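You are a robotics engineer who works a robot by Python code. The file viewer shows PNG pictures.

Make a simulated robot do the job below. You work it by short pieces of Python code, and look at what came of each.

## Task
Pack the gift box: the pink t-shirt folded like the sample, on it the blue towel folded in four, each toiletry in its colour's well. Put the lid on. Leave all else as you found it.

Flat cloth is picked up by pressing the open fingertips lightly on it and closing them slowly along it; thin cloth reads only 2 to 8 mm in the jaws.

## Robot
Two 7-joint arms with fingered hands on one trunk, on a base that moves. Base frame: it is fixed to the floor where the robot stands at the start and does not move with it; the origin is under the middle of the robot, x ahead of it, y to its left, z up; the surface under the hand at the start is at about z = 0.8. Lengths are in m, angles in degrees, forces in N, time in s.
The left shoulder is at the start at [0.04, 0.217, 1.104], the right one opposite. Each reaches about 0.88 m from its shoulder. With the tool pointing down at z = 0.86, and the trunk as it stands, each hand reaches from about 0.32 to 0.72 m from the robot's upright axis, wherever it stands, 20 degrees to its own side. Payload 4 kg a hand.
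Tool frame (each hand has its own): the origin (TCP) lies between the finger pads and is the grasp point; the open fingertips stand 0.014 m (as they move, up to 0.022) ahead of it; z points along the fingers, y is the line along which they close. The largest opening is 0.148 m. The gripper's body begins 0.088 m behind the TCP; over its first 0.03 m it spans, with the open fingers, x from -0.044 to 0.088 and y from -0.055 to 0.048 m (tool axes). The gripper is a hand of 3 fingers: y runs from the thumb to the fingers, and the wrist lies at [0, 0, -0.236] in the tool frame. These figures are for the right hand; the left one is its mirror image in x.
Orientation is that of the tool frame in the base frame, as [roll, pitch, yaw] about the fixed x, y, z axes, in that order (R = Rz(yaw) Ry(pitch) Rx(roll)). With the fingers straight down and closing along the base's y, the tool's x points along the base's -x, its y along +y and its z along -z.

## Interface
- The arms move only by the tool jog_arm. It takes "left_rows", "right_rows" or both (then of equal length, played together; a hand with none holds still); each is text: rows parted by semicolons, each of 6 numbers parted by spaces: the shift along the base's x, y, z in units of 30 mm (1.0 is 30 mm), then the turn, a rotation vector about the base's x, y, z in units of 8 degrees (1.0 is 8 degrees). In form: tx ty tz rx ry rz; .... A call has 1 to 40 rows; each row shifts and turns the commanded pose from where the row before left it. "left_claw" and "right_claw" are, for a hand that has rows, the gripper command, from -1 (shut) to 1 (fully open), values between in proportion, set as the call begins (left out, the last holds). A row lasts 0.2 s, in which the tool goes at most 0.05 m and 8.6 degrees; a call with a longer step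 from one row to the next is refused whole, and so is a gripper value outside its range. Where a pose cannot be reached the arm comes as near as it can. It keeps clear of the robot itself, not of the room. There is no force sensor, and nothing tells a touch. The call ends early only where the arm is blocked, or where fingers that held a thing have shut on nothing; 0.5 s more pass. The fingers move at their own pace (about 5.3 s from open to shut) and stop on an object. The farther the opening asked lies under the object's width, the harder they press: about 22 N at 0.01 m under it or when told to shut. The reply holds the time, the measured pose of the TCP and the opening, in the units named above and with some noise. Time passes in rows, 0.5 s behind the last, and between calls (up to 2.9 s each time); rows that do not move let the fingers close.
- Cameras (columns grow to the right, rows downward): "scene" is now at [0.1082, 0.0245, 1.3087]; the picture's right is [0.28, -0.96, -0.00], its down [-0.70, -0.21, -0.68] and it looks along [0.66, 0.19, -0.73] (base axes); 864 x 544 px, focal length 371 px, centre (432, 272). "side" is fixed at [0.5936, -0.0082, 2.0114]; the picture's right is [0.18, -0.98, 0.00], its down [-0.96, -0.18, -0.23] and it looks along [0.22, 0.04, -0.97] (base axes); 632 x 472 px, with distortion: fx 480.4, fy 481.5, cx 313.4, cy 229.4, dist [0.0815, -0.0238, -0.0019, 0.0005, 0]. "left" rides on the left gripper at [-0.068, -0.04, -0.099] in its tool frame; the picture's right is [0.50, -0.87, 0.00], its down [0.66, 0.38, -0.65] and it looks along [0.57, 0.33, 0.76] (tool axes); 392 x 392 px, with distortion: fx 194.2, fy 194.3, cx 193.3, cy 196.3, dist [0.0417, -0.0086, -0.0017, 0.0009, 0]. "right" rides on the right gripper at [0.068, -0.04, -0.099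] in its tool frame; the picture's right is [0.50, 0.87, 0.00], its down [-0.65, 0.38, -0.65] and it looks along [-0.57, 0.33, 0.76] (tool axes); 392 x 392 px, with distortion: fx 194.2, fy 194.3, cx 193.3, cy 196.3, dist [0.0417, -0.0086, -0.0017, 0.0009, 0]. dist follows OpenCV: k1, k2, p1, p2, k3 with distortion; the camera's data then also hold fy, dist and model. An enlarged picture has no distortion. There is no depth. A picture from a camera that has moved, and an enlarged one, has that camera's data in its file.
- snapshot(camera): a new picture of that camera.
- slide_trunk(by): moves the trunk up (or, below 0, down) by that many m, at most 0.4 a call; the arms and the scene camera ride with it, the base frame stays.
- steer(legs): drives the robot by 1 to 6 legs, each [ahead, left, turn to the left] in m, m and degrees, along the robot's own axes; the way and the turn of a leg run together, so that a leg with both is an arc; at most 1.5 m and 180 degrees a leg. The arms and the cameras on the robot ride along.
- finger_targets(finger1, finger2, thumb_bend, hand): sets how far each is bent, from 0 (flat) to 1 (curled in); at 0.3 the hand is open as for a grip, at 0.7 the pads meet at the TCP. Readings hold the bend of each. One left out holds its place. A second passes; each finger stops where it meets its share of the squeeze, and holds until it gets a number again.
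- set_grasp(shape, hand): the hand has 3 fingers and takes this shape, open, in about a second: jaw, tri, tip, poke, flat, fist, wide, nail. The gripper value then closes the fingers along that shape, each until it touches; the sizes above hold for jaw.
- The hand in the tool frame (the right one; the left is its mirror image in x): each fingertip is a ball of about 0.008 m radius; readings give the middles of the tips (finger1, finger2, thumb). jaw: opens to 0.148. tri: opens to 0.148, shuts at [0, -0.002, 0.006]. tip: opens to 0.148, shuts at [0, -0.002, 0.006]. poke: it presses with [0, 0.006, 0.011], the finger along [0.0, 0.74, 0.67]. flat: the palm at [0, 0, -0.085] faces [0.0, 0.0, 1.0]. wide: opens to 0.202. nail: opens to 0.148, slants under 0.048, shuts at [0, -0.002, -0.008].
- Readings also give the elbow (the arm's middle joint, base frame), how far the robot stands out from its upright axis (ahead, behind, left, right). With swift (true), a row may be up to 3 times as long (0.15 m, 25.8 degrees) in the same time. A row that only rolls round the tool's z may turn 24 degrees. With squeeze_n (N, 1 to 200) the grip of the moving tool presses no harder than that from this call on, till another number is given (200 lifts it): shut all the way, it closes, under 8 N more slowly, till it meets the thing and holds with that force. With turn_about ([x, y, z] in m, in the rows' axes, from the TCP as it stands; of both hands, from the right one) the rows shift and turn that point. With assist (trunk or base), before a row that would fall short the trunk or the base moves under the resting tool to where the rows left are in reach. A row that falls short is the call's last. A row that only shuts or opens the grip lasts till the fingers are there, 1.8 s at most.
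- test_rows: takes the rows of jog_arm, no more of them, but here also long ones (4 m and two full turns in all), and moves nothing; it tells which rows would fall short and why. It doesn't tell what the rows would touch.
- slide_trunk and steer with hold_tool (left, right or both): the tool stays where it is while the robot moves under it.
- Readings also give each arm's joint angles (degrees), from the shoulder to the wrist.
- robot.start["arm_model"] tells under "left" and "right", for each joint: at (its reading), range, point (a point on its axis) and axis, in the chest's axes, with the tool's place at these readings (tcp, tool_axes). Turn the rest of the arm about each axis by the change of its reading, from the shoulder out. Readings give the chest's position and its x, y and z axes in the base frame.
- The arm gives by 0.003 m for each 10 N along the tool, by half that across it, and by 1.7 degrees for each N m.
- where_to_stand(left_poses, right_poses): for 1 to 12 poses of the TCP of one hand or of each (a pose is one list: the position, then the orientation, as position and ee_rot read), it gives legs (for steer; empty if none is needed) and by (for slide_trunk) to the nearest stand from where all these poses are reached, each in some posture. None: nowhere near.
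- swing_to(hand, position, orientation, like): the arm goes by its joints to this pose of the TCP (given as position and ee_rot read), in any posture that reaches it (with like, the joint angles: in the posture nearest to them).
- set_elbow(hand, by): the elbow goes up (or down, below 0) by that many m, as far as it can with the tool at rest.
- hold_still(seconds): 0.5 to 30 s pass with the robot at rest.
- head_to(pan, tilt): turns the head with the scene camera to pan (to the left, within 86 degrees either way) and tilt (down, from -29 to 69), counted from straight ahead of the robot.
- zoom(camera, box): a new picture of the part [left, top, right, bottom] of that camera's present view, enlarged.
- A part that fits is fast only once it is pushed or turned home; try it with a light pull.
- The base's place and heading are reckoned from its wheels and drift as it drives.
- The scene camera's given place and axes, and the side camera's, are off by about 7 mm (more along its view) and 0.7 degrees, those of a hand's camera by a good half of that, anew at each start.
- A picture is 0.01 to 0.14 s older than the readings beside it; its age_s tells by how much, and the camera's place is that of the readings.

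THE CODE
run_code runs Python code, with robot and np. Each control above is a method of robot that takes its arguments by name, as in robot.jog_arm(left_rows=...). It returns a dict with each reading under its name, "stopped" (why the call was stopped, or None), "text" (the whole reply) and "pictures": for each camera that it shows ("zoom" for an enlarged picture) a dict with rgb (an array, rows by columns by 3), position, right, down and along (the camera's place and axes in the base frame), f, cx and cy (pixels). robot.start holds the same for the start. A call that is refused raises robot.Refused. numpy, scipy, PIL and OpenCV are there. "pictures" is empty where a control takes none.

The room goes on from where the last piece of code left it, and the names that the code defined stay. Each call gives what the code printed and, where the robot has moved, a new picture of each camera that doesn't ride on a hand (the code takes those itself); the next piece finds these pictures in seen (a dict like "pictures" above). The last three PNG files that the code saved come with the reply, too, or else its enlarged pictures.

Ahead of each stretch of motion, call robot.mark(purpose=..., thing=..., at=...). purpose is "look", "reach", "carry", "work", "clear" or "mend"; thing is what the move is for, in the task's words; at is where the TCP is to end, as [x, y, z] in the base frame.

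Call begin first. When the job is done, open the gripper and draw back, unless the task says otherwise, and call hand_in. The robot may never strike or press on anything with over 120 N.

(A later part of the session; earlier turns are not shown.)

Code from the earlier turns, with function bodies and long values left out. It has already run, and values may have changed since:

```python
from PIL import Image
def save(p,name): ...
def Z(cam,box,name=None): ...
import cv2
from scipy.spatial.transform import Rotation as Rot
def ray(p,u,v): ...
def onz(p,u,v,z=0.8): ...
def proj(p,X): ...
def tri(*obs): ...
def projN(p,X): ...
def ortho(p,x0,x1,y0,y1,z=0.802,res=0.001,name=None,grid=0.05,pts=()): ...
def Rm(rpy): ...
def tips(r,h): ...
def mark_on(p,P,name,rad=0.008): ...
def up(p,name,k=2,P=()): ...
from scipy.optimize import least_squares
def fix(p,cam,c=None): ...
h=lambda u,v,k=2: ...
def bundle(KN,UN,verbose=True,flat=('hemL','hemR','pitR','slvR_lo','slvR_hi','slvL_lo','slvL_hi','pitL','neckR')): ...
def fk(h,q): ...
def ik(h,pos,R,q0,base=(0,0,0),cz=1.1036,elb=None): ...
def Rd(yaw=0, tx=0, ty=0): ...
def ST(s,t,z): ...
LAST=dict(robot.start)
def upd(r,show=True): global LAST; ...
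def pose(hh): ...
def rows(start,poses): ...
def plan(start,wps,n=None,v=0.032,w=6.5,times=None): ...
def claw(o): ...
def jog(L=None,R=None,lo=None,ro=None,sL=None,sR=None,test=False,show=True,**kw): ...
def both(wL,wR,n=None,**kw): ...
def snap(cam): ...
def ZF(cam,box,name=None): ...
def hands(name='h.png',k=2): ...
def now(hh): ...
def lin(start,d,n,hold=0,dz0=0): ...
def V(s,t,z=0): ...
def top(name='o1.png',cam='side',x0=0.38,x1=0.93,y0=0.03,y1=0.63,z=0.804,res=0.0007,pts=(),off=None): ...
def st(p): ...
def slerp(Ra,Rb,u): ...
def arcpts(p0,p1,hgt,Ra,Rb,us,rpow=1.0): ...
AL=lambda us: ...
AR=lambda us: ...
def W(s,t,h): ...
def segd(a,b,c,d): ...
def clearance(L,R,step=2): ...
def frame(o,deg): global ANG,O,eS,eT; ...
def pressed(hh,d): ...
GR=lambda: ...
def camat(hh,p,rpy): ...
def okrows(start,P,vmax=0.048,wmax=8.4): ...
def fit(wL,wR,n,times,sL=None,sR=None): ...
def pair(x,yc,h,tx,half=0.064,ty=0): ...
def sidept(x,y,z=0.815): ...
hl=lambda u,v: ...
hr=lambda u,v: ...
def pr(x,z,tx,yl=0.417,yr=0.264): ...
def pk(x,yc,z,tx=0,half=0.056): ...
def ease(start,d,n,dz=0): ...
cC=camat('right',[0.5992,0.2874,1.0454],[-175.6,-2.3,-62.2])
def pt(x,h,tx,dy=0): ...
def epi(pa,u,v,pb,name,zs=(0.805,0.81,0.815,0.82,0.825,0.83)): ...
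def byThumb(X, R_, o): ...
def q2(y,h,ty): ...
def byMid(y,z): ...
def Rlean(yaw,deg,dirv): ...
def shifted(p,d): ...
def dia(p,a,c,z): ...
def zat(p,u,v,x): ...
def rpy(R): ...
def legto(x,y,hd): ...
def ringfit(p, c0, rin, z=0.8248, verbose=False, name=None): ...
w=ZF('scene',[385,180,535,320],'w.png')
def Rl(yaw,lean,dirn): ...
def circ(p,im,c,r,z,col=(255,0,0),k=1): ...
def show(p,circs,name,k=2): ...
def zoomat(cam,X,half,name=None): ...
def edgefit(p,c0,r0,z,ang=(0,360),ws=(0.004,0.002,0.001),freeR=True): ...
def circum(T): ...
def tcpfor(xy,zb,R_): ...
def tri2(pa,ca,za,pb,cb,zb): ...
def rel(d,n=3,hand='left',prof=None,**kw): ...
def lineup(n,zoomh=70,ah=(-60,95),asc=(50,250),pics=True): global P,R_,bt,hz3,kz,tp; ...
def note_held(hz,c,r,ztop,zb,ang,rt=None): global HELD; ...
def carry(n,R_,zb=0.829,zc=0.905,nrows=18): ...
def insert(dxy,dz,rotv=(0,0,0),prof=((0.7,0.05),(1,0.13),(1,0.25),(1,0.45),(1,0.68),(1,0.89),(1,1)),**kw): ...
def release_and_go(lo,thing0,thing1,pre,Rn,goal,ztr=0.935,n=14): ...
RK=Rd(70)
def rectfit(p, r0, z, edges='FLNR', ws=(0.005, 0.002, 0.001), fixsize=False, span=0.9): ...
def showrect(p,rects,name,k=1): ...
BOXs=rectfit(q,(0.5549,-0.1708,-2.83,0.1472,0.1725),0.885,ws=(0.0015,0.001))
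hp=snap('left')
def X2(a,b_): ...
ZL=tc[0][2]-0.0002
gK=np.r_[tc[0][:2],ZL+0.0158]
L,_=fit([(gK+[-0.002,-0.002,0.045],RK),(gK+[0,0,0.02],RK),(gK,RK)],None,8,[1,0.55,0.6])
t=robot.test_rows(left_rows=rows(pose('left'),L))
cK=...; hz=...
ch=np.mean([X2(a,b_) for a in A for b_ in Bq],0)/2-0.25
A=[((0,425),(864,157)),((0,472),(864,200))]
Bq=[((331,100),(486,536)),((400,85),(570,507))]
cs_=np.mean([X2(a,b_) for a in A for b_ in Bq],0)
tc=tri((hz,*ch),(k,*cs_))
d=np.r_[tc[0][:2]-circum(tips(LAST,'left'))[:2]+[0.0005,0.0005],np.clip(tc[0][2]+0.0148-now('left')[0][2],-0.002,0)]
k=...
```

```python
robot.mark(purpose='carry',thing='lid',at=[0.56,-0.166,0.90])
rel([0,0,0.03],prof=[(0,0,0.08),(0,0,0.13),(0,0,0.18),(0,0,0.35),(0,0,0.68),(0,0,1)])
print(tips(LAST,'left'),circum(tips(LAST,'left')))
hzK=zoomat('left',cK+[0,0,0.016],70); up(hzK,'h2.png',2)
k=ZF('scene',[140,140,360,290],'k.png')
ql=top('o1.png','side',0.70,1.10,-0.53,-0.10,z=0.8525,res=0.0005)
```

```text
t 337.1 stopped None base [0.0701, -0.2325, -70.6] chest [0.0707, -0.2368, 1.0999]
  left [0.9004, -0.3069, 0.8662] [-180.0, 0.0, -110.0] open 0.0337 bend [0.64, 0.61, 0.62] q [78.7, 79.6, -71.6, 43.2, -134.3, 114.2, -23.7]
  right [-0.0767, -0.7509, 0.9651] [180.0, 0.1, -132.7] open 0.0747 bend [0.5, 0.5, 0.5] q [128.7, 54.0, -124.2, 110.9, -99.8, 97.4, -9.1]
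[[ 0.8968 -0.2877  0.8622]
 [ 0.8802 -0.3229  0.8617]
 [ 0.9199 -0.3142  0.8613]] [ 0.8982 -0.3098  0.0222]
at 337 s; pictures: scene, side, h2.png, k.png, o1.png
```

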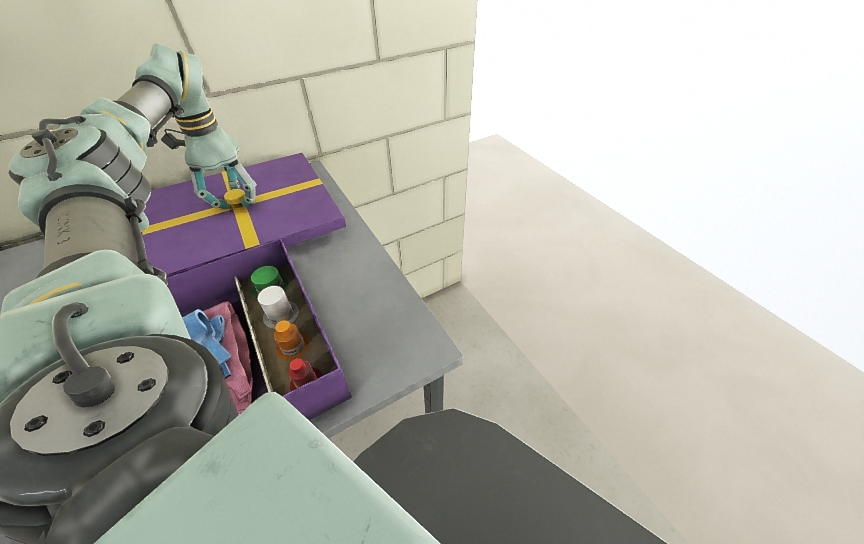

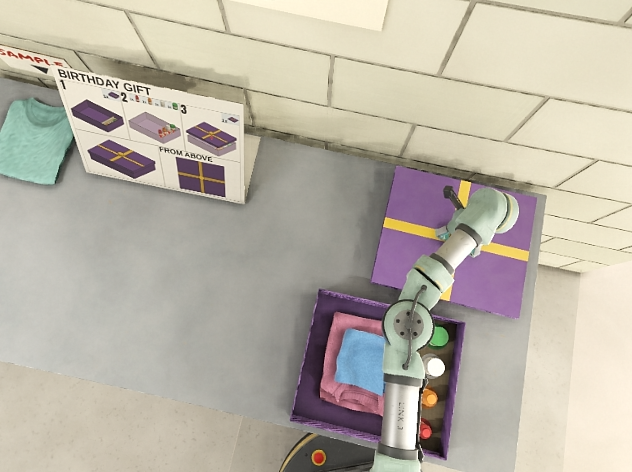

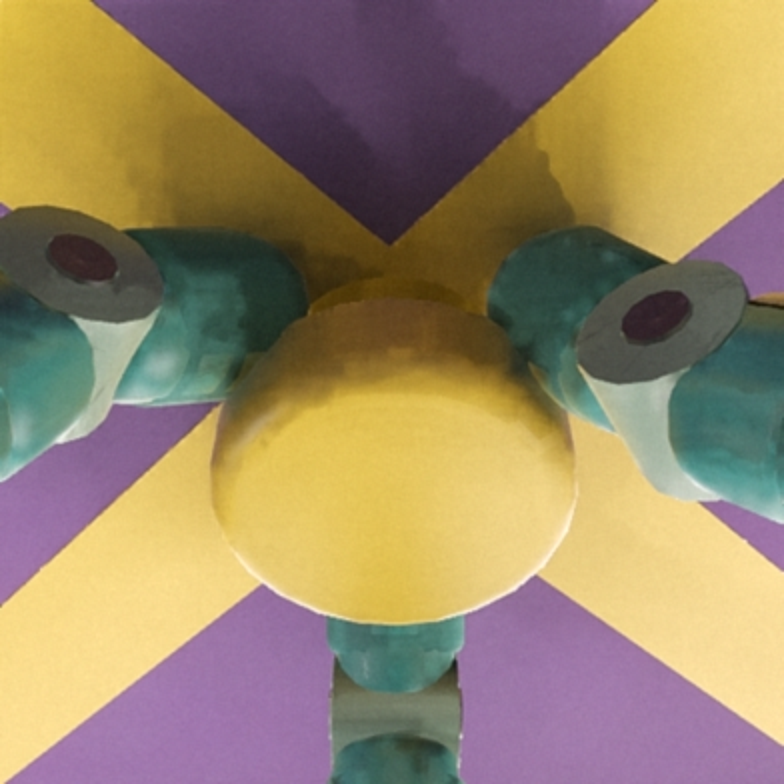

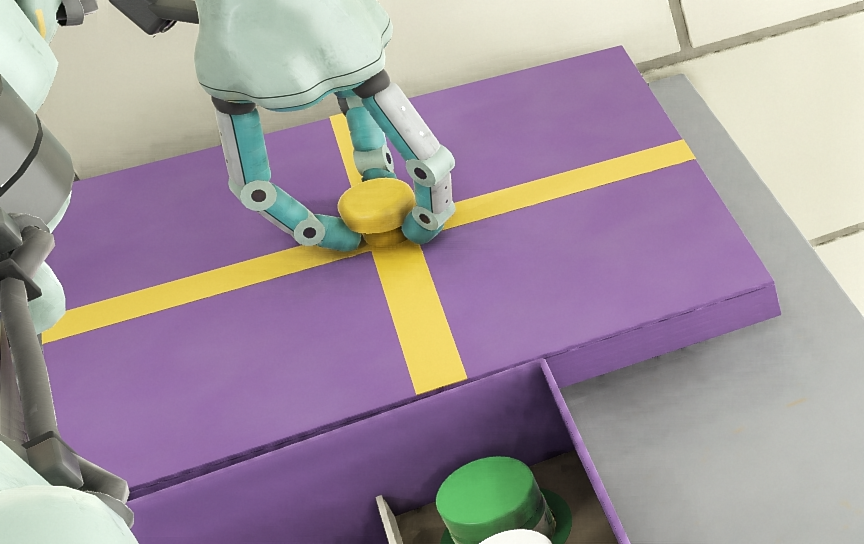

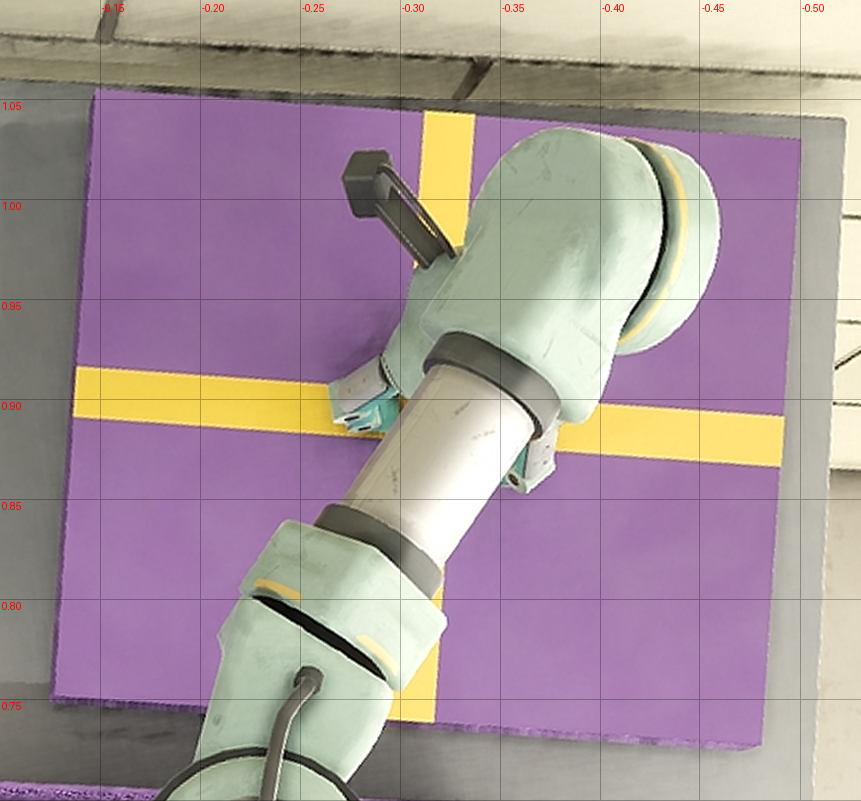

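```python
HX,HY,RB=0.152,0.177,0.0125
def lid_samples():
    S=[]
    for sx in(1,-1):
        for t in np.linspace(-HY+0.008,HY-0.008,50):
            if abs(t)>RB+0.004: S.append((sx*HX,t,sx,0,0))
        for t in np.linspace(-HX+0.008,HX-0.008,44):
            if abs(t)>RB+0.004: S.append((t,sx*HY,0,sx,0))
        for sg in(1,-1):
            for t in np.linspace(0.03,HY-0.004,30): S.append((sx*RB,sg*t,sx,0,1))
            for t in np.linspace(0.03,HX-0.004,26): S.append((sg*t,sx*RB,0,sx,1))
    return np.array(S)
LS=lid_samples()
def ispurple(c): return (c[...,2]>c[...,1]*1.18)&(c[...,0]>c[...,1]*1.08)
def isyellow(c): return (c[...,0]>c[...,2]*1.5)&(c[...,1]>c[...,2]*1.3)
def lidfit(pics,c0,R0,ws=(0.008,0.004,0.002,0.001),name=None,ret=False):
    c=np.array(c0,float); R_=R0.copy()
    for w_ in ws:
        obs=[]
        for p in pics:
            im=np.ascontiguousarray(p['rgb']).astype(np.float32); Hh,Wd=im.shape[:2]; ds=np.linspace(-w_*1.5,w_*1.5,61)
            Q=LS[:,None,:2]+ds[None,:,None]*LS[:,None,2:4]; X=c+np.dstack([Q,np.zeros(Q.shape[:2])])@R_.T
            u,v=projN(p,X); I=cv2.remap(im,u.astype(np.float32),v.astype(np.float32),cv2.INTER_LINEAR); front=((X-p['position'])@p['along']).min(1)>0.02
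            loc=R_.T@(p['position']-c); o=[]
            for i in range(len(LS)):
                if not front[i] or u[i].min()<1 or v[i].min()<1 or u[i].max()>Wd-2 or v[i].max()>Hh-2: continue
                a,b_=I[i,:4].mean(0),I[i,-4:].mean(0)
                if LS[i,4]: 
                    if not(isyellow(a) and ispurple(b_)): continue
                else:
                    if (loc[:2]-LS[i,:2])@LS[i,2:4]>-0.005 or not ispurple(a) or ispurple(b_): continue
                g=(I[i,:,1]-a[1])/(b_[1]-a[1]+1e-6); j=np.argmax(g>0.5)
                if j<1: continue
                f=(0.5-g[j-1])/(g[j]-g[j-1]); uu=u[i,j-1]+f*(u[i,j]-u[i,j-1]); vv=v[i,j-1]+f*(v[i,j]-v[i,j-1])
                o.append((i,*ray(p,uu,vv)[1],uu,vv))
            obs.append(np.array(o).reshape(-1,6))
        def res(a):
            Rn=Rot.from_rotvec(a[3:]).as_matrix()@R_; out=[]
            for p,o in zip(pics,obs):
                s_=LS[o[:,0].astype(int)]; X=a[:3]+np.c_[s_[:,:2],np.zeros(len(s_))]@Rn.T; T=np.c_[-s_[:,3],s_[:,2],np.zeros(len(s_))]@Rn.T
                n=np.cross(T,o[:,1:4]); n/=np.linalg.norm(n,axis=1)[:,None]; out.append(((X-p['position'])*n).sum(1)*1000)
            return np.concatenate(out)
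        s=least_squares(res,np.r_[c,0,0,0],loss='cauchy',f_scale=0.3); c=s.x[:3]; R_=Rot.from_rotvec(s.x[3:]).as_matrix()@R_
    print('lid',c.round(4),'rpy',Rot.from_matrix(R_).as_euler('xyz',degrees=True).round(2),'n',[len(o) for o in obs],'med',np.median(np.abs(s.fun)).round(2))
    return c,R_
def Rz(a): return Rot.from_euler('z',a,degrees=True).as_matrix()
hp=snap('left')
c1,R1=lidfit([hp],(0.898,-0.3098,0.852),Rz(-4))
c2_,R2=lidfit([k],c1,R1)
c3,R3=lidfit([hp,k],c1,R1)
c4,R4=lidfit([ql],(0.8915,-0.3135,0.854),R3)
```

```text
lid [ 0.8992 -0.3083  0.8544] rpy [ 0.52 -0.53 -3.58] n [120] med 0.09
lid [ 0.8975 -0.3095  0.851 ] rpy [ 0.65  0.6  -4.  ] n [213] med 0.1
lid [ 0.8972 -0.3095  0.8512] rpy [ 0.66  0.59 -4.  ] n [72, 207] med 0.1
lid [ 0.8917 -0.3143  0.8533] rpy [ 0.46  0.35 -3.91] n [210] med 0.14
at 337 s; pictures: none, as the robot has not moved
```

```python
P,R_=now('left')
Rlid=Rot.from_euler('xyz',[0.58,0.48,-3.98],degrees=True).as_matrix()
LIDT=(R_.T@(c3-P),R_.T@Rlid); print(LIDT[0])
def tool_for_lid(c,yaw): 
    Rt=Rz(yaw)@LIDT[1].T; return np.array(c)-Rt@LIDT[0],Rt
pa,Ra=tool_for_lid((0.635,-0.198,0.945),-2.9)
p0,R0=pose('left')
L,_=fit([(p0+[-0.004,0,0.055],R0),(np.array([0.85,-0.287,pa[2]]),Ra),(pa,Ra)],None,16,[0.8,0.75,1.5])
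print(np.array([a for a,_ in L]).round(3))
t=robot.test_rows(left_rows=rows(pose('left'),L)); print(t['text'])
if 'every row' in t['text']:
    jog(L); print(circum(tips(LAST,'left')))
```

```text
[0.0026 0.0027 0.0149]
[[ 0.9   -0.307  0.87 ]
 [ 0.9   -0.307  0.88 ]
 [ 0.899 -0.307  0.895]
 [ 0.898 -0.307  0.91 ]
 [ 0.896 -0.307  0.924]
 [ 0.887 -0.303  0.939]
 [ 0.871 -0.296  0.953]
 [ 0.852 -0.288  0.96 ]
 [ 0.832 -0.279  0.96 ]
 [ 0.807 -0.269  0.96 ]
 [ 0.778 -0.256  0.96 ]
 [ 0.745 -0.242  0.96 ]
 [ 0.709 -0.227  0.96 ]
 [ 0.672 -0.211  0.96 ]
 [ 0.647 -0.2    0.96 ]
 [ 0.638 -0.196  0.96 ]]
every row is in reach
left fingertips at the last pose, as now bent (base frame): [[0.634, -0.177, 0.955], [0.619, -0.213, 0.955], [0.658, -0.203, 0.955]]
t 340.9 stopped None base [0.0701, -0.2325, -70.6] chest [0.0698, -0.2358, 1.0998]
  left [0.6383, -0.1968, 0.96] [-179.0, -0.3, -109.0] open 0.0333 bend [0.65, 0.61, 0.62] q [93.8, 119.6, -71.0, 124.6, -132.5, 138.9, 5.1]
  right [-0.0767, -0.7511, 0.965] [179.9, 0.1, -132.7] open 0.0747 bend [0.5, 0.5, 0.5] q [128.5, 53.7, -124.2, 110.6, -99.7, 97.3, -9.1]
[ 0.6362 -0.1998  0.0221]
at 341 s; pictures: scene, side
```

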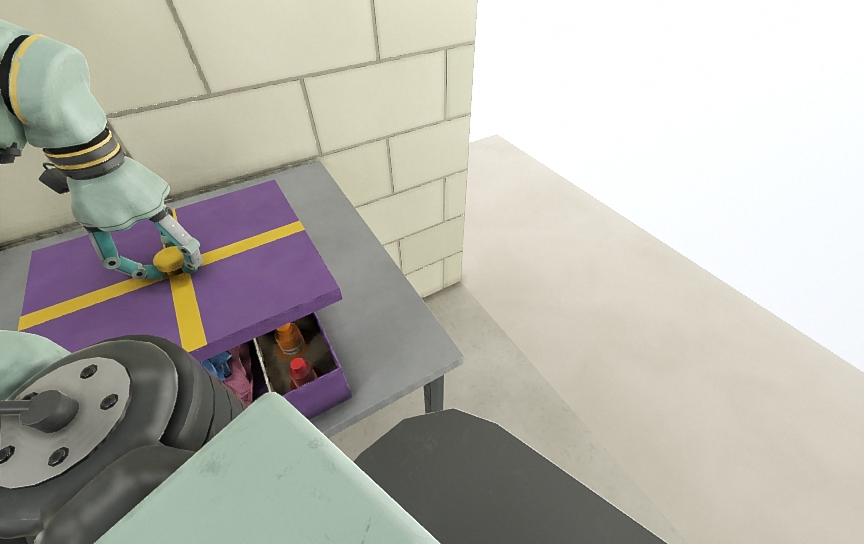

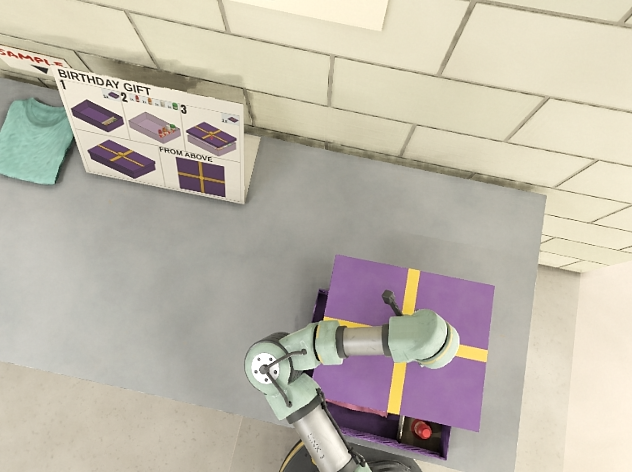

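```python
robot.mark(purpose='carry',thing='lid',at=[0.563,-0.164,0.90])
lg=legto(0.02,-0.13,-35); print(lg)
r=upd(robot.steer(legs=[lg],hold_tool='left'))
k=snap('scene'); hp=snap('left')
P,R_=now('left'); cl,Rl_=P+R_@LIDT[0],R_@LIDT[1]; print(cl.round(4),Rot.from_matrix(Rl_).as_euler('xyz',degrees=True).round(2))
```

```text
[-0.1138, 0.0224, 35.6]
t 346.9 stopped None base [0.0192, -0.1338, -35.6] chest [0.0228, -0.1339, 1.1003]
  left [0.6383, -0.1995, 0.9603] [-179.0, -0.3, -109.1] open 0.0329 bend [0.65, 0.61, 0.62] q [95.1, 46.3, -79.8, 86.9, -134.6, 129.3, 11.1]
  right [0.1989, -0.6375, 0.9649] [-180.0, 0.1, -97.4] open 0.0747 bend [0.5, 0.5, 0.5] q [128.8, 54.0, -124.2, 111.2, -99.8, 97.4, -8.8]
[ 0.6353 -0.2025  0.9452] [ 0.03 -0.37 -3.09]
at 347 s; pictures: scene, side
```

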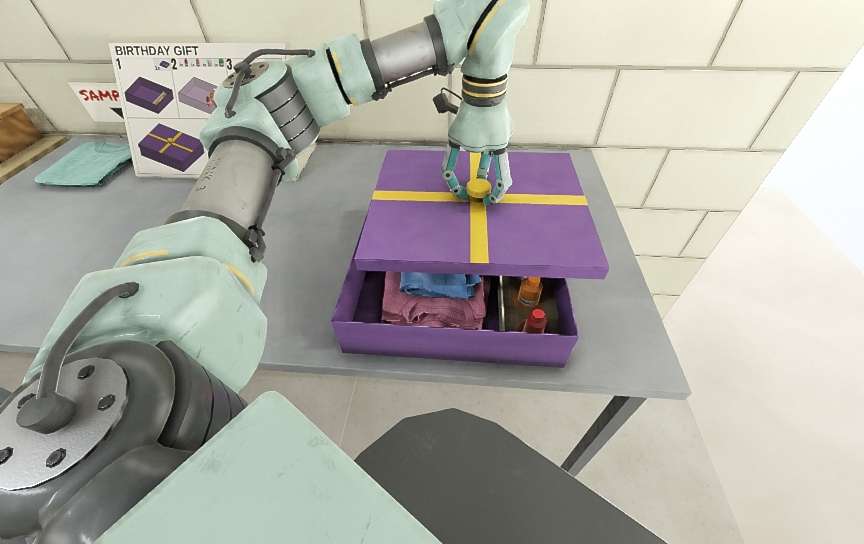

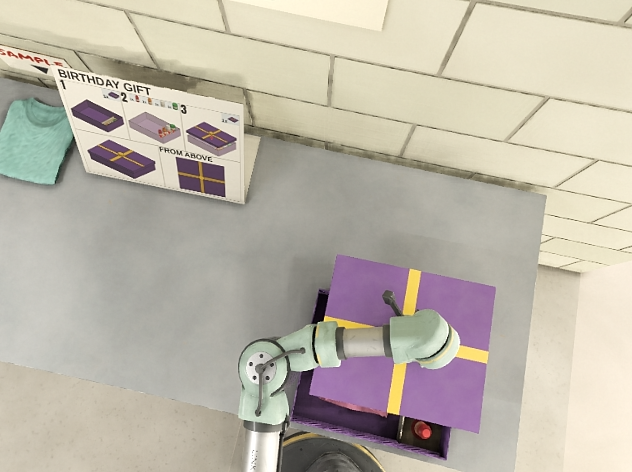

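```python
def lidlook(off=(0.0055,0.0048,-0.002),pics=True):
    global k,ql,cS,RS,cC,RC,cl,Rl_
    P,R_=now('left'); cl,Rl_=P+R_@LIDT[0],R_@LIDT[1]; print('kin',cl.round(4),Rot.from_matrix(Rl_).as_euler('xyz',degrees=True).round(2))
    k=ZF('scene',[320,140,620,385],'k.png' if pics else None); ql=ZF('side',[280,240,505,470],'s.png' if pics else None)
    cC,RC=lidfit([k],cl,Rl_); cS,RS=lidfit([ql],cl-off,Rl_)
lidlook()
print('box side',BOXs)
print(rectfit(ql,BOXs[0],0.885,edges='NL',ws=(0.0015,0.001),fixsize=True))
```

```text
kin [ 0.6353 -0.2025  0.9452] [ 0.03 -0.37 -3.09]
lid [ 0.6359 -0.2022  0.9464] rpy [-0.17 -0.52 -1.98] n [175] med 0.12
lid [ 0.6291 -0.2046  0.9493] rpy [-0.16 -0.54 -1.87] n [235] med 0.12
box side (array([ 0.5546, -0.1705, -2.8134,  0.1476,  0.1726]), 0.8, 320)
(array([ 0.5544, -0.1723, -2.7466,  0.1476,  0.1726]), 0.75, 143)
at 347 s; pictures: k.png, s.png
```

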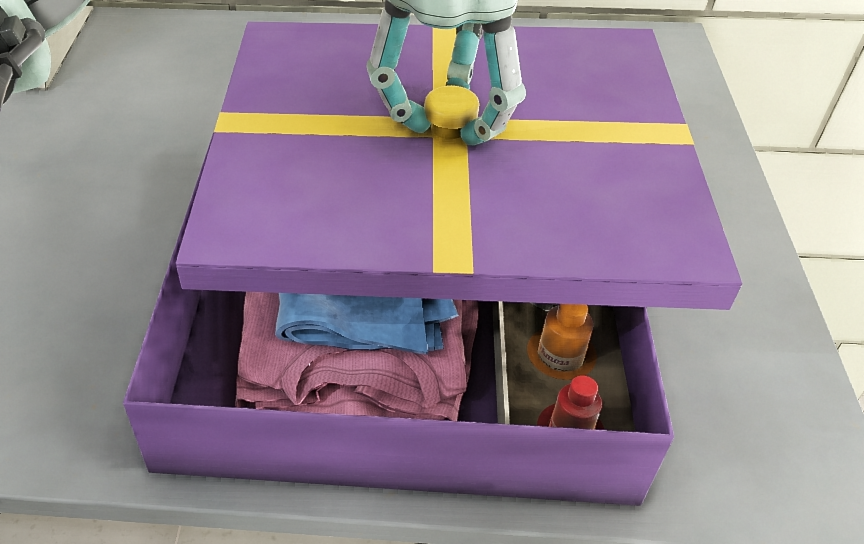

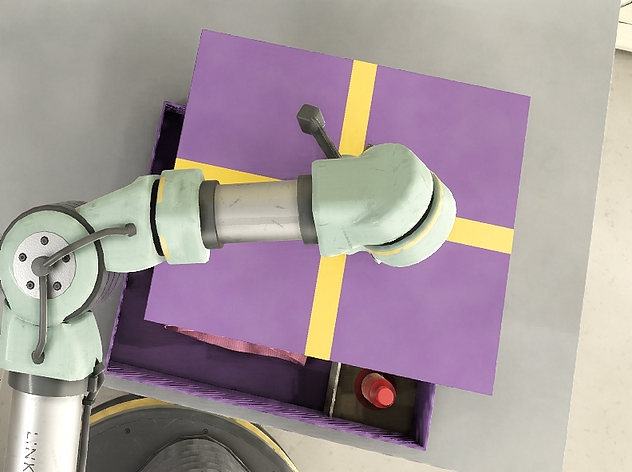

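```python
print('side FL',onz(ql,165,101,0.885).round(4),'NR',onz(ql,427,452,0.885).round(4))
for z in (0.8825,0.884):
    a,b_=onz(k,124.5,402,z),onz(k,673,433,z); d=a-b_; ang=np.degrees(np.arctan2(d[1],d[0]))-90
    print(z,a.round(4),b_.round(4),np.linalg.norm(d).round(4),ang.round(2),((a+b_)/2+Rz(ang)@[0.1475,0,0]).round(4))
P,R_=now('left')
Rm_=Rot.from_matrix([RC,RS]).mean().as_matrix()
LIDT=(R_.T@(cC-P),R_.T@Rm_)
OFFS=cC-cS; print('off',OFFS)
tgt=np.r_[BOXs[0][:2]+OFFS[:2],0.8825+0.026+0.006]; print(tgt)
```

```text
side FL [ 0.71   -0.0066  0.885 ] NR [ 0.3978 -0.3373  0.885 ]
0.8825 [0.4243 0.0114 0.8825] [ 0.409  -0.3328  0.8825] 0.3446 -2.54 [ 0.564  -0.1672  0.8825]
0.884 [0.4232 0.0109 0.884 ] [ 0.408  -0.3322  0.884 ] 0.3434 -2.54 [ 0.5629 -0.1672  0.884 ]
off [ 0.0068  0.0024 -0.0029]
[ 0.5614 -0.1681  0.9145]
at 347 s; pictures: none, as the robot has not moved
```

```python
pa,Ra=tool_for_lid((0.5624,-0.1677,0.9135),-2.78)
p0,R0=pose('left'); dm=p0-now('left')[0]; print(dm)
L,_=fit([(np.r_[(pa+dm)[:2]+[0.012,-0.005],0.945],Ra),(pa+dm,Ra)],None,8,[1,0.6])
robot.mark(purpose='carry',thing='lid',at=(pa-[0,0,0.028]).round(4).tolist())
jog(L); lidlook(OFFS)
```

```text
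[-0.0002  0.0012  0.0002]
t 349.8 stopped None base [0.0192, -0.1337, -35.6] chest [0.0227, -0.1339, 1.1003]
  left [0.5656, -0.1643, 0.9267] [-179.5, -0.5, -109.7] open 0.0329 bend [0.65, 0.61, 0.62] q [88.0, 54.3, -75.0, 109.1, -133.0, 128.1, 25.0]
  right [0.1991, -0.6377, 0.9648] [-180.0, 0.1, -97.4] open 0.0747 bend [0.5, 0.5, 0.5] q [128.7, 54.0, -124.2, 111.1, -99.8, 97.3, -8.9]
kin [ 0.5631 -0.167   0.9128] [-0.19 -0.06 -2.51]
lid [ 0.5636 -0.167   0.9128] rpy [-0.33  0.16 -2.84] n [250] med 0.13
lid [ 0.5567 -0.1696  0.9153] rpy [-0.42  0.05 -2.71] n [272] med 0.18
at 350 s; pictures: scene, side, k.png, s.png
```

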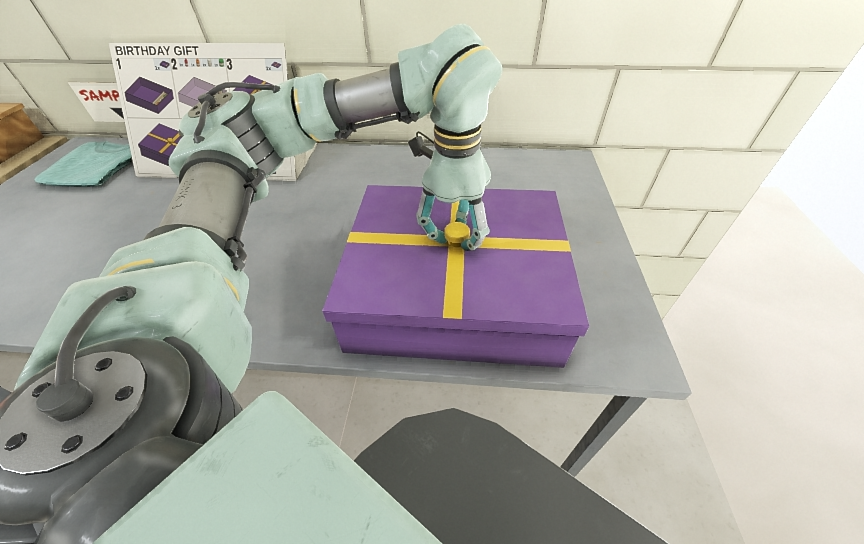

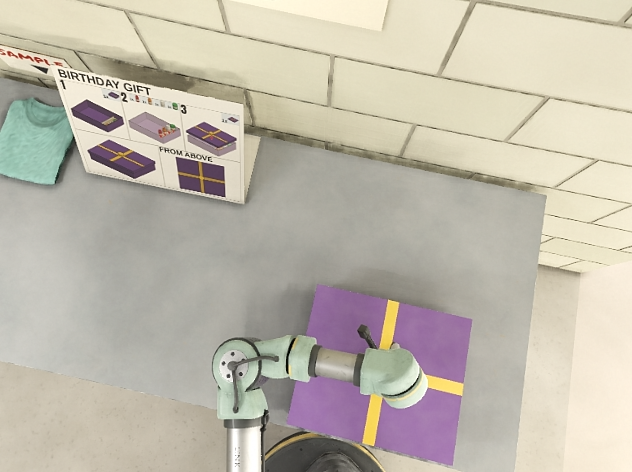

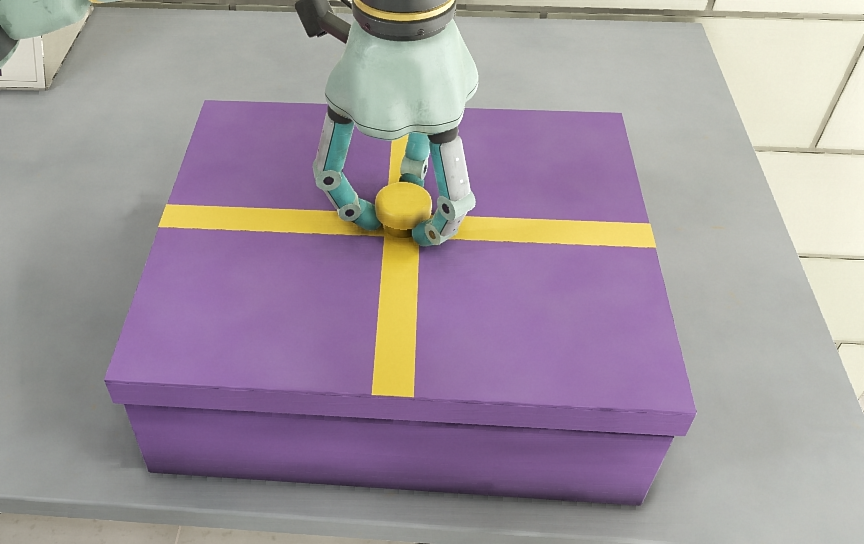

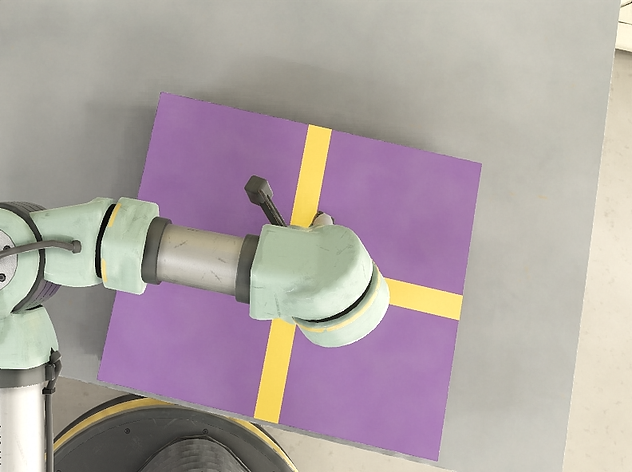

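```python
for z in (0.799,0.800):
    a,b_=onz(k,149,471.5,z),onz(k,641,505.5,z); d=a-b_; ang=np.degrees(np.arctan2(d[1],d[0]))-90
    print(z,np.linalg.norm(d).round(4),ang.round(2),((a+b_)/2+Rz(ang)@[0.1475,0,0]).round(4))
k0=k
P,R_=now('left'); Rm_=Rot.from_matrix([RC,RS]).mean().as_matrix(); LIDT=(R_.T@(cC-P),R_.T@Rm_); HELD=dict(bot=LIDT[0])
insert((-0.0017,-0.0006),-0.02,(0.3,-0.1,0),prof=((0.7,0.05),(1,0.15),(1,0.3),(1,0.5),(1,0.72),(1,0.9),(1,1)))
lidlook(OFFS)
```

```text
0.799 0.3448 -2.99 [ 0.5621 -0.1684  0.799 ]
0.8 0.3441 -2.99 [ 0.5615 -0.1683  0.8   ]
t 351.9 stopped None base [0.0192, -0.1337, -35.6] chest [0.0227, -0.1339, 1.1003]
  left [0.5636, -0.1648, 0.9067] [-179.7, 0.0, -110.1] open 0.0329 bend [0.65, 0.61, 0.62] q [85.5, 54.2, -75.3, 109.8, -133.7, 126.1, 26.1]
  right [0.1991, -0.6377, 0.9647] [-180.0, 0.1, -97.4] open 0.0747 bend [0.5, 0.5, 0.5] q [128.7, 54.0, -124.2, 111.2, -99.8, 97.3, -8.9]
kin [ 0.5614 -0.1672  0.8929] [ 0.14  0.2  -3.24]
lid [ 0.5615 -0.1674  0.8928] rpy [ 0.03  0.34 -3.38] n [247] med 0.12
lid [ 0.5546 -0.17    0.8964] rpy [ 0.1   0.14 -3.21] n [267] med 0.18
at 352 s; pictures: scene, side, k.png, s.png
```

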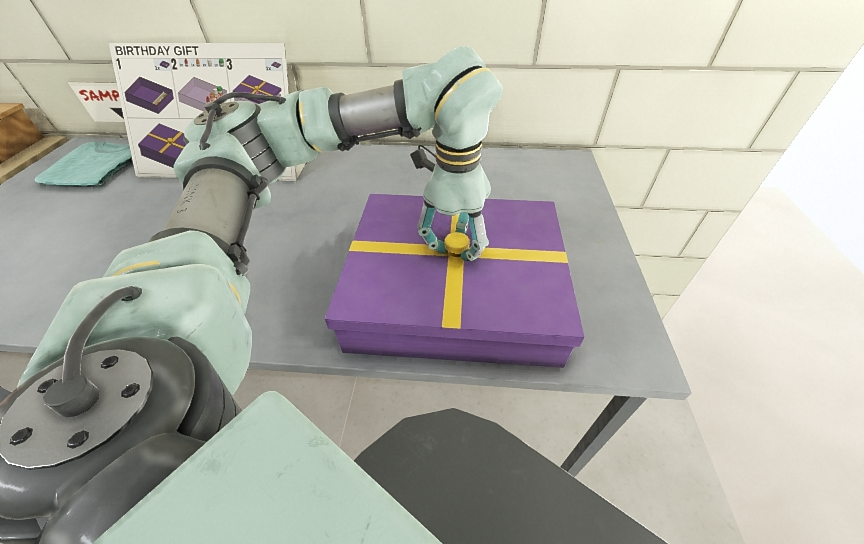

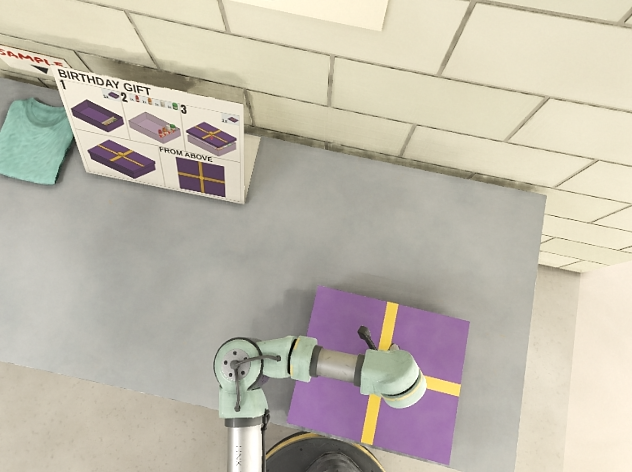

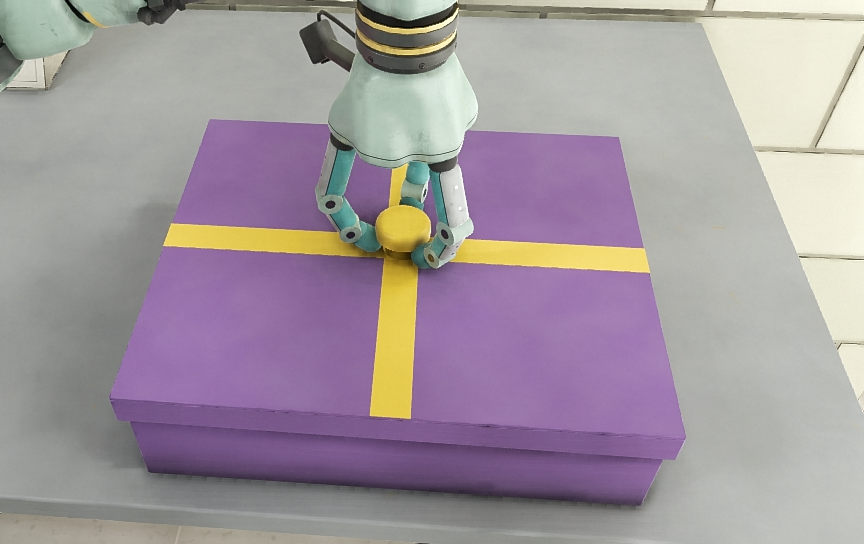

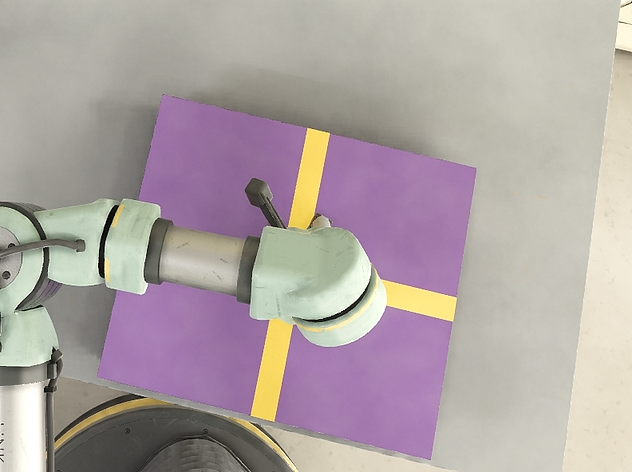

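```python
robot.mark(purpose='work',thing='lid',at=[0.5636,-0.165,0.899])
zcmd=pose('left')[0][2]-0.014
insert((0,-0.0002),-0.014,(0,-0.1,0.3),prof=((0.7,0.2),(1,0.45),(1,0.65),(1,0.85),(1,1),(1,1)))
print('cmd z',zcmd); lidlook(OFFS); print(tips(LAST,'left'))
```

```text
t 353.5 stopped None base [0.0192, -0.1337, -35.6] chest [0.021, -0.1336, 1.1004]
  left [0.5635, -0.1653, 0.8999] [-179.0, 0.1, -109.5] open 0.0329 bend [0.65, 0.62, 0.62] q [84.3, 54.3, -75.2, 110.1, -134.6, 125.0, 27.5]
  right [0.1983, -0.6379, 0.9647] [-180.0, 0.2, -97.4] open 0.0747 bend [0.5, 0.5, 0.5] q [128.6, 53.9, -124.2, 111.0, -99.8, 97.3, -8.9]
cmd z 0.8926999999999999
kin [ 0.5615 -0.1678  0.8859] [ 0.04 -0.5  -2.64]
lid [ 0.5616 -0.1678  0.8863] rpy [-0.15  0.09 -3.01] n [251] med 0.14
lid [ 0.555  -0.1705  0.8893] rpy [-0.14  0.26 -2.92] n [269] med 0.16
[[ 0.561  -0.1464  0.8955]
 [ 0.5452 -0.1822  0.8958]
 [ 0.5831 -0.1725  0.8954]]
at 354 s; pictures: scene, side, k.png, s.png
```

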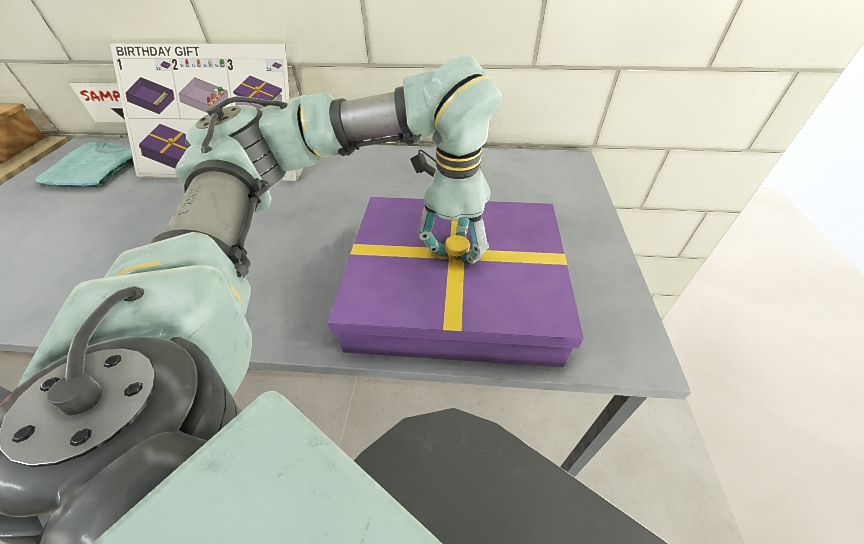

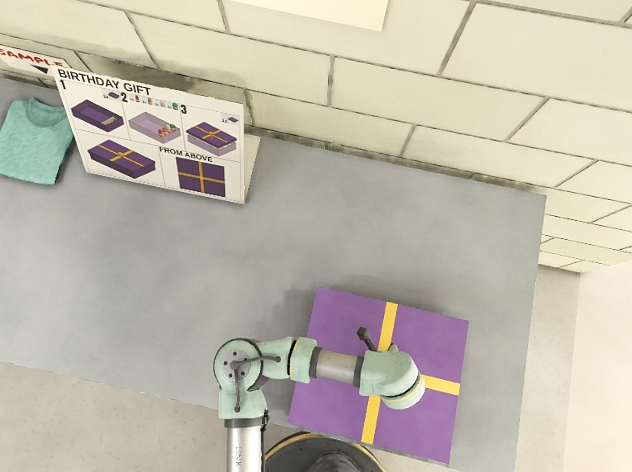

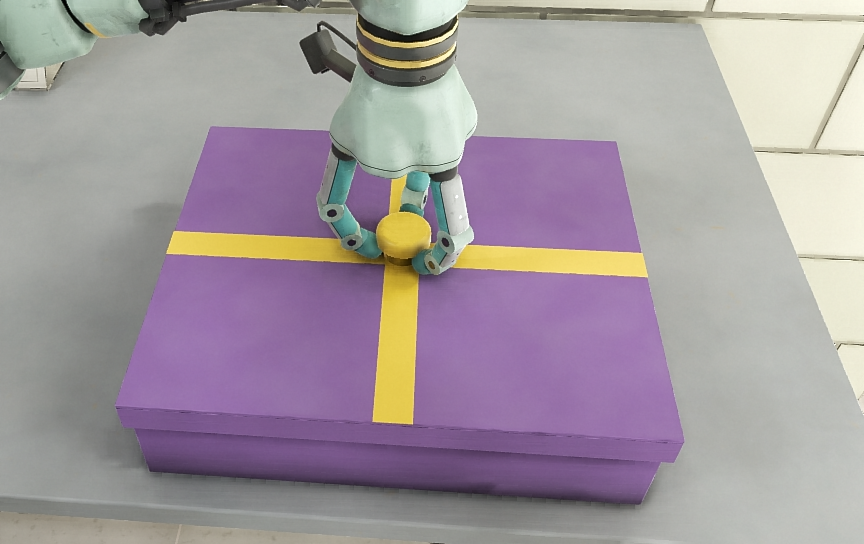

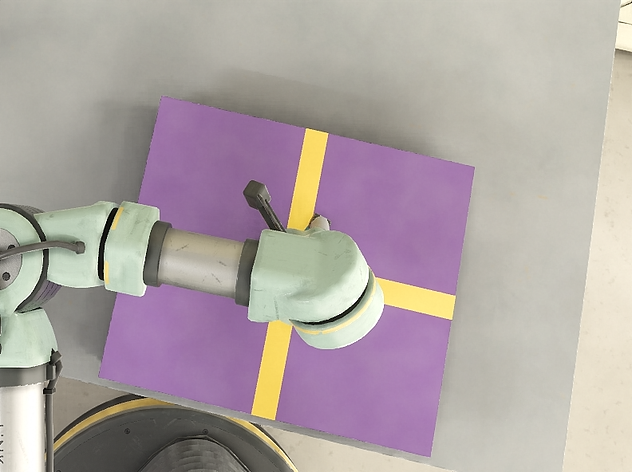

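```python
kc=ZF('scene',[540,318,606,372],'k.png')
def crop(p,box,k_): 
    I=Image.fromarray(np.ascontiguousarray(p['rgb']).astype(np.uint8)).crop(box); return np.array(I.resize((I.size[0]*k_,I.size[1]*k_),Image.BICUBIC))
Image.fromarray(crop(w,(610,360,720,530),5)).save('w.png')
print(w['position'])
```

```text
[0.149  0.0009 1.3143]
at 354 s; pictures: k.png, w.png
```

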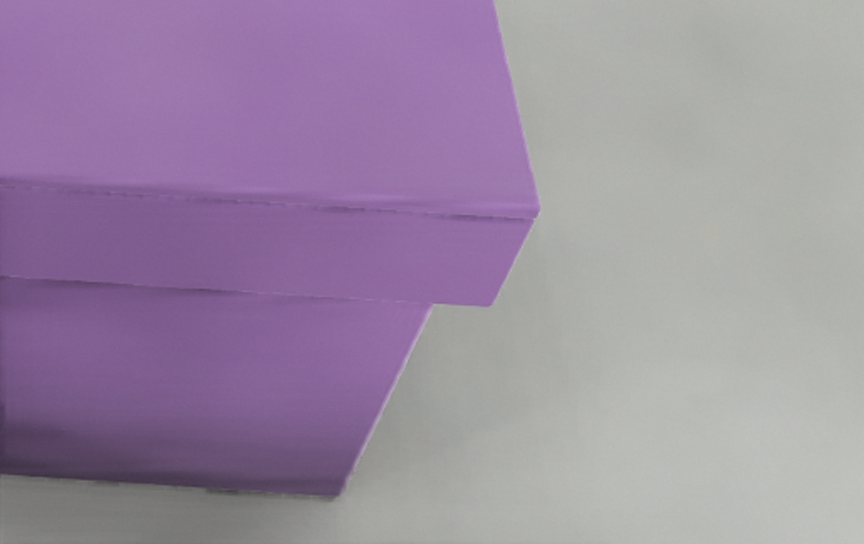

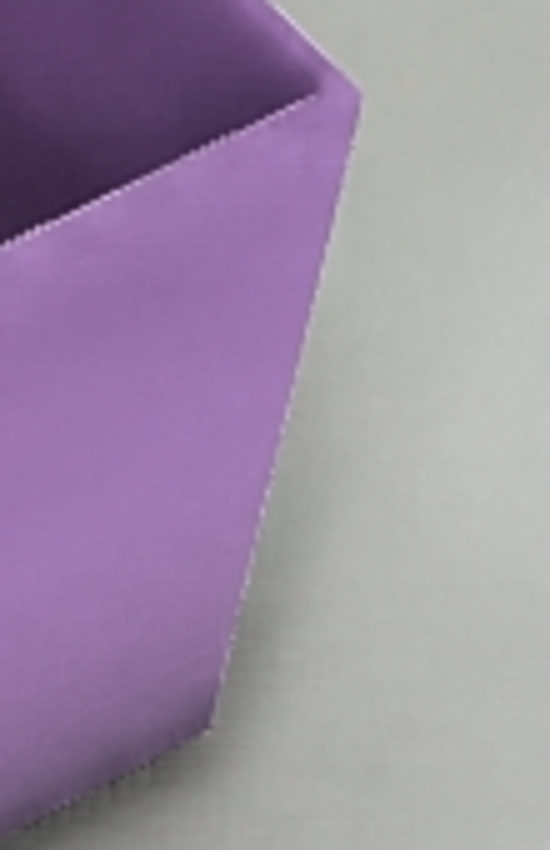

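```python
def zon(p,u,v,xy):
    o,d=ray(p,u,v); s=((np.array(xy[:2])-o[:2])@d[:2])/(d[:2]@d[:2]); X=o+s*d; return X[2],np.linalg.norm(X[:2]-xy[:2])
f=onz(w,651.8,505.6,0.7995); zt=zon(w,682,378.2,f); print('box foot',f,'height',zt[0]-0.7995,zt[1],'wall',onz(w,674,377.6,zt[0])-np.r_[f[:2],zt[0]])
f=onz(kc,340,495,0.7995); print('foot now',f)
for m in (0.004,0.0045,0.005):
    c=f+Rz(-2.9)@[-m,-m,0]; a=zon(kc,540,208,c); b_=zon(kc,491,307,c); print(m,'lid top',round(a[0]-0.7995,4),round(a[1],4),'skirt bottom',round(b_[0]-0.7995,4),round(b_[1],4))
print('lid fit',cC, (cC+RC@[-HX,-HY,0]).round(4))
```

```text
box foot [ 0.4028 -0.3308  0.7995] height 0.08391513544125517 0.00042100316951701293 wall [0.0024 0.0027 0.    ]
foot now [ 0.4056 -0.3325  0.7995]
0.004 lid top 0.0856 0.0012 skirt bottom 0.0611 0.0014
0.0045 lid top 0.0858 0.0006 skirt bottom 0.0613 0.0007
0.005 lid top 0.086 0.0001 skirt bottom 0.0616 0.0
lid fit [ 0.5616 -0.1678  0.8863] [ 0.4005 -0.3366  0.887 ]
at 354 s; pictures: none, as the robot has not moved
```

```python
rel([0,0,-0.009],prof=[(0,0,0.4),(0,0,0.8),(0,0,1)]); lidlook(OFFS,False)
kp=ZF('scene',[540,318,606,372],'k1.png')
rel([0,0,0.0162+0.0045],prof=[(0,0,0.25),(0,0,0.55),(0,0,0.8),(0,0,0.92),(0,0,1)]); lidlook(OFFS,False)
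kq=ZF('scene',[540,318,606,372],'k2.png')
```

```text
t 354.6 stopped None base [0.0192, -0.1337, -35.6] chest [0.0194, -0.1332, 1.1005]
  left [0.5639, -0.1661, 0.8989] [-178.7, -0.2, -109.4] open 0.0344 bend [0.65, 0.62, 0.62] q [83.9, 54.3, -75.0, 110.0, -134.6, 124.4, 27.6]
  right [0.1976, -0.638, 0.9648] [-179.9, 0.2, -97.4] open 0.0747 bend [0.5, 0.5, 0.5] q [128.5, 53.8, -124.2, 110.8, -99.7, 97.2, -9.0]
kin [ 0.562  -0.1687  0.8851] [-0.32 -0.73 -2.54]
lid [ 0.5614 -0.1684  0.8858] rpy [-0.15  0.06 -3.01] n [247] med 0.14
lid [ 0.5547 -0.1709  0.8889] rpy [-0.15  0.1  -2.9 ] n [272] med 0.17
t 356.0 stopped None base [0.0192, -0.1338, -35.6] chest [0.0226, -0.1339, 1.1003]
  left [0.5632, -0.1653, 0.9046] [-179.3, 0.2, -109.6] open 0.0337 bend [0.65, 0.61, 0.62] q [85.3, 54.2, -75.5, 110.2, -134.2, 125.8, 27.2]
  right [0.1989, -0.6377, 0.965] [-180.0, 0.1, -97.4] open 0.0747 bend [0.5, 0.5, 0.5] q [128.8, 54.0, -124.2, 111.2, -99.8, 97.4, -8.9]
kin [ 0.5612 -0.1676  0.8908] [ 0.22 -0.28 -2.72]
lid [ 0.5603 -0.1674  0.891 ] rpy [ 0.32  0.23 -3.02] n [257] med 0.14
lid [ 0.5536 -0.1696  0.8942] rpy [ 0.36  0.28 -2.93] n [240] med 0.18
at 356 s; pictures: scene, side, k1.png, k2.png
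```

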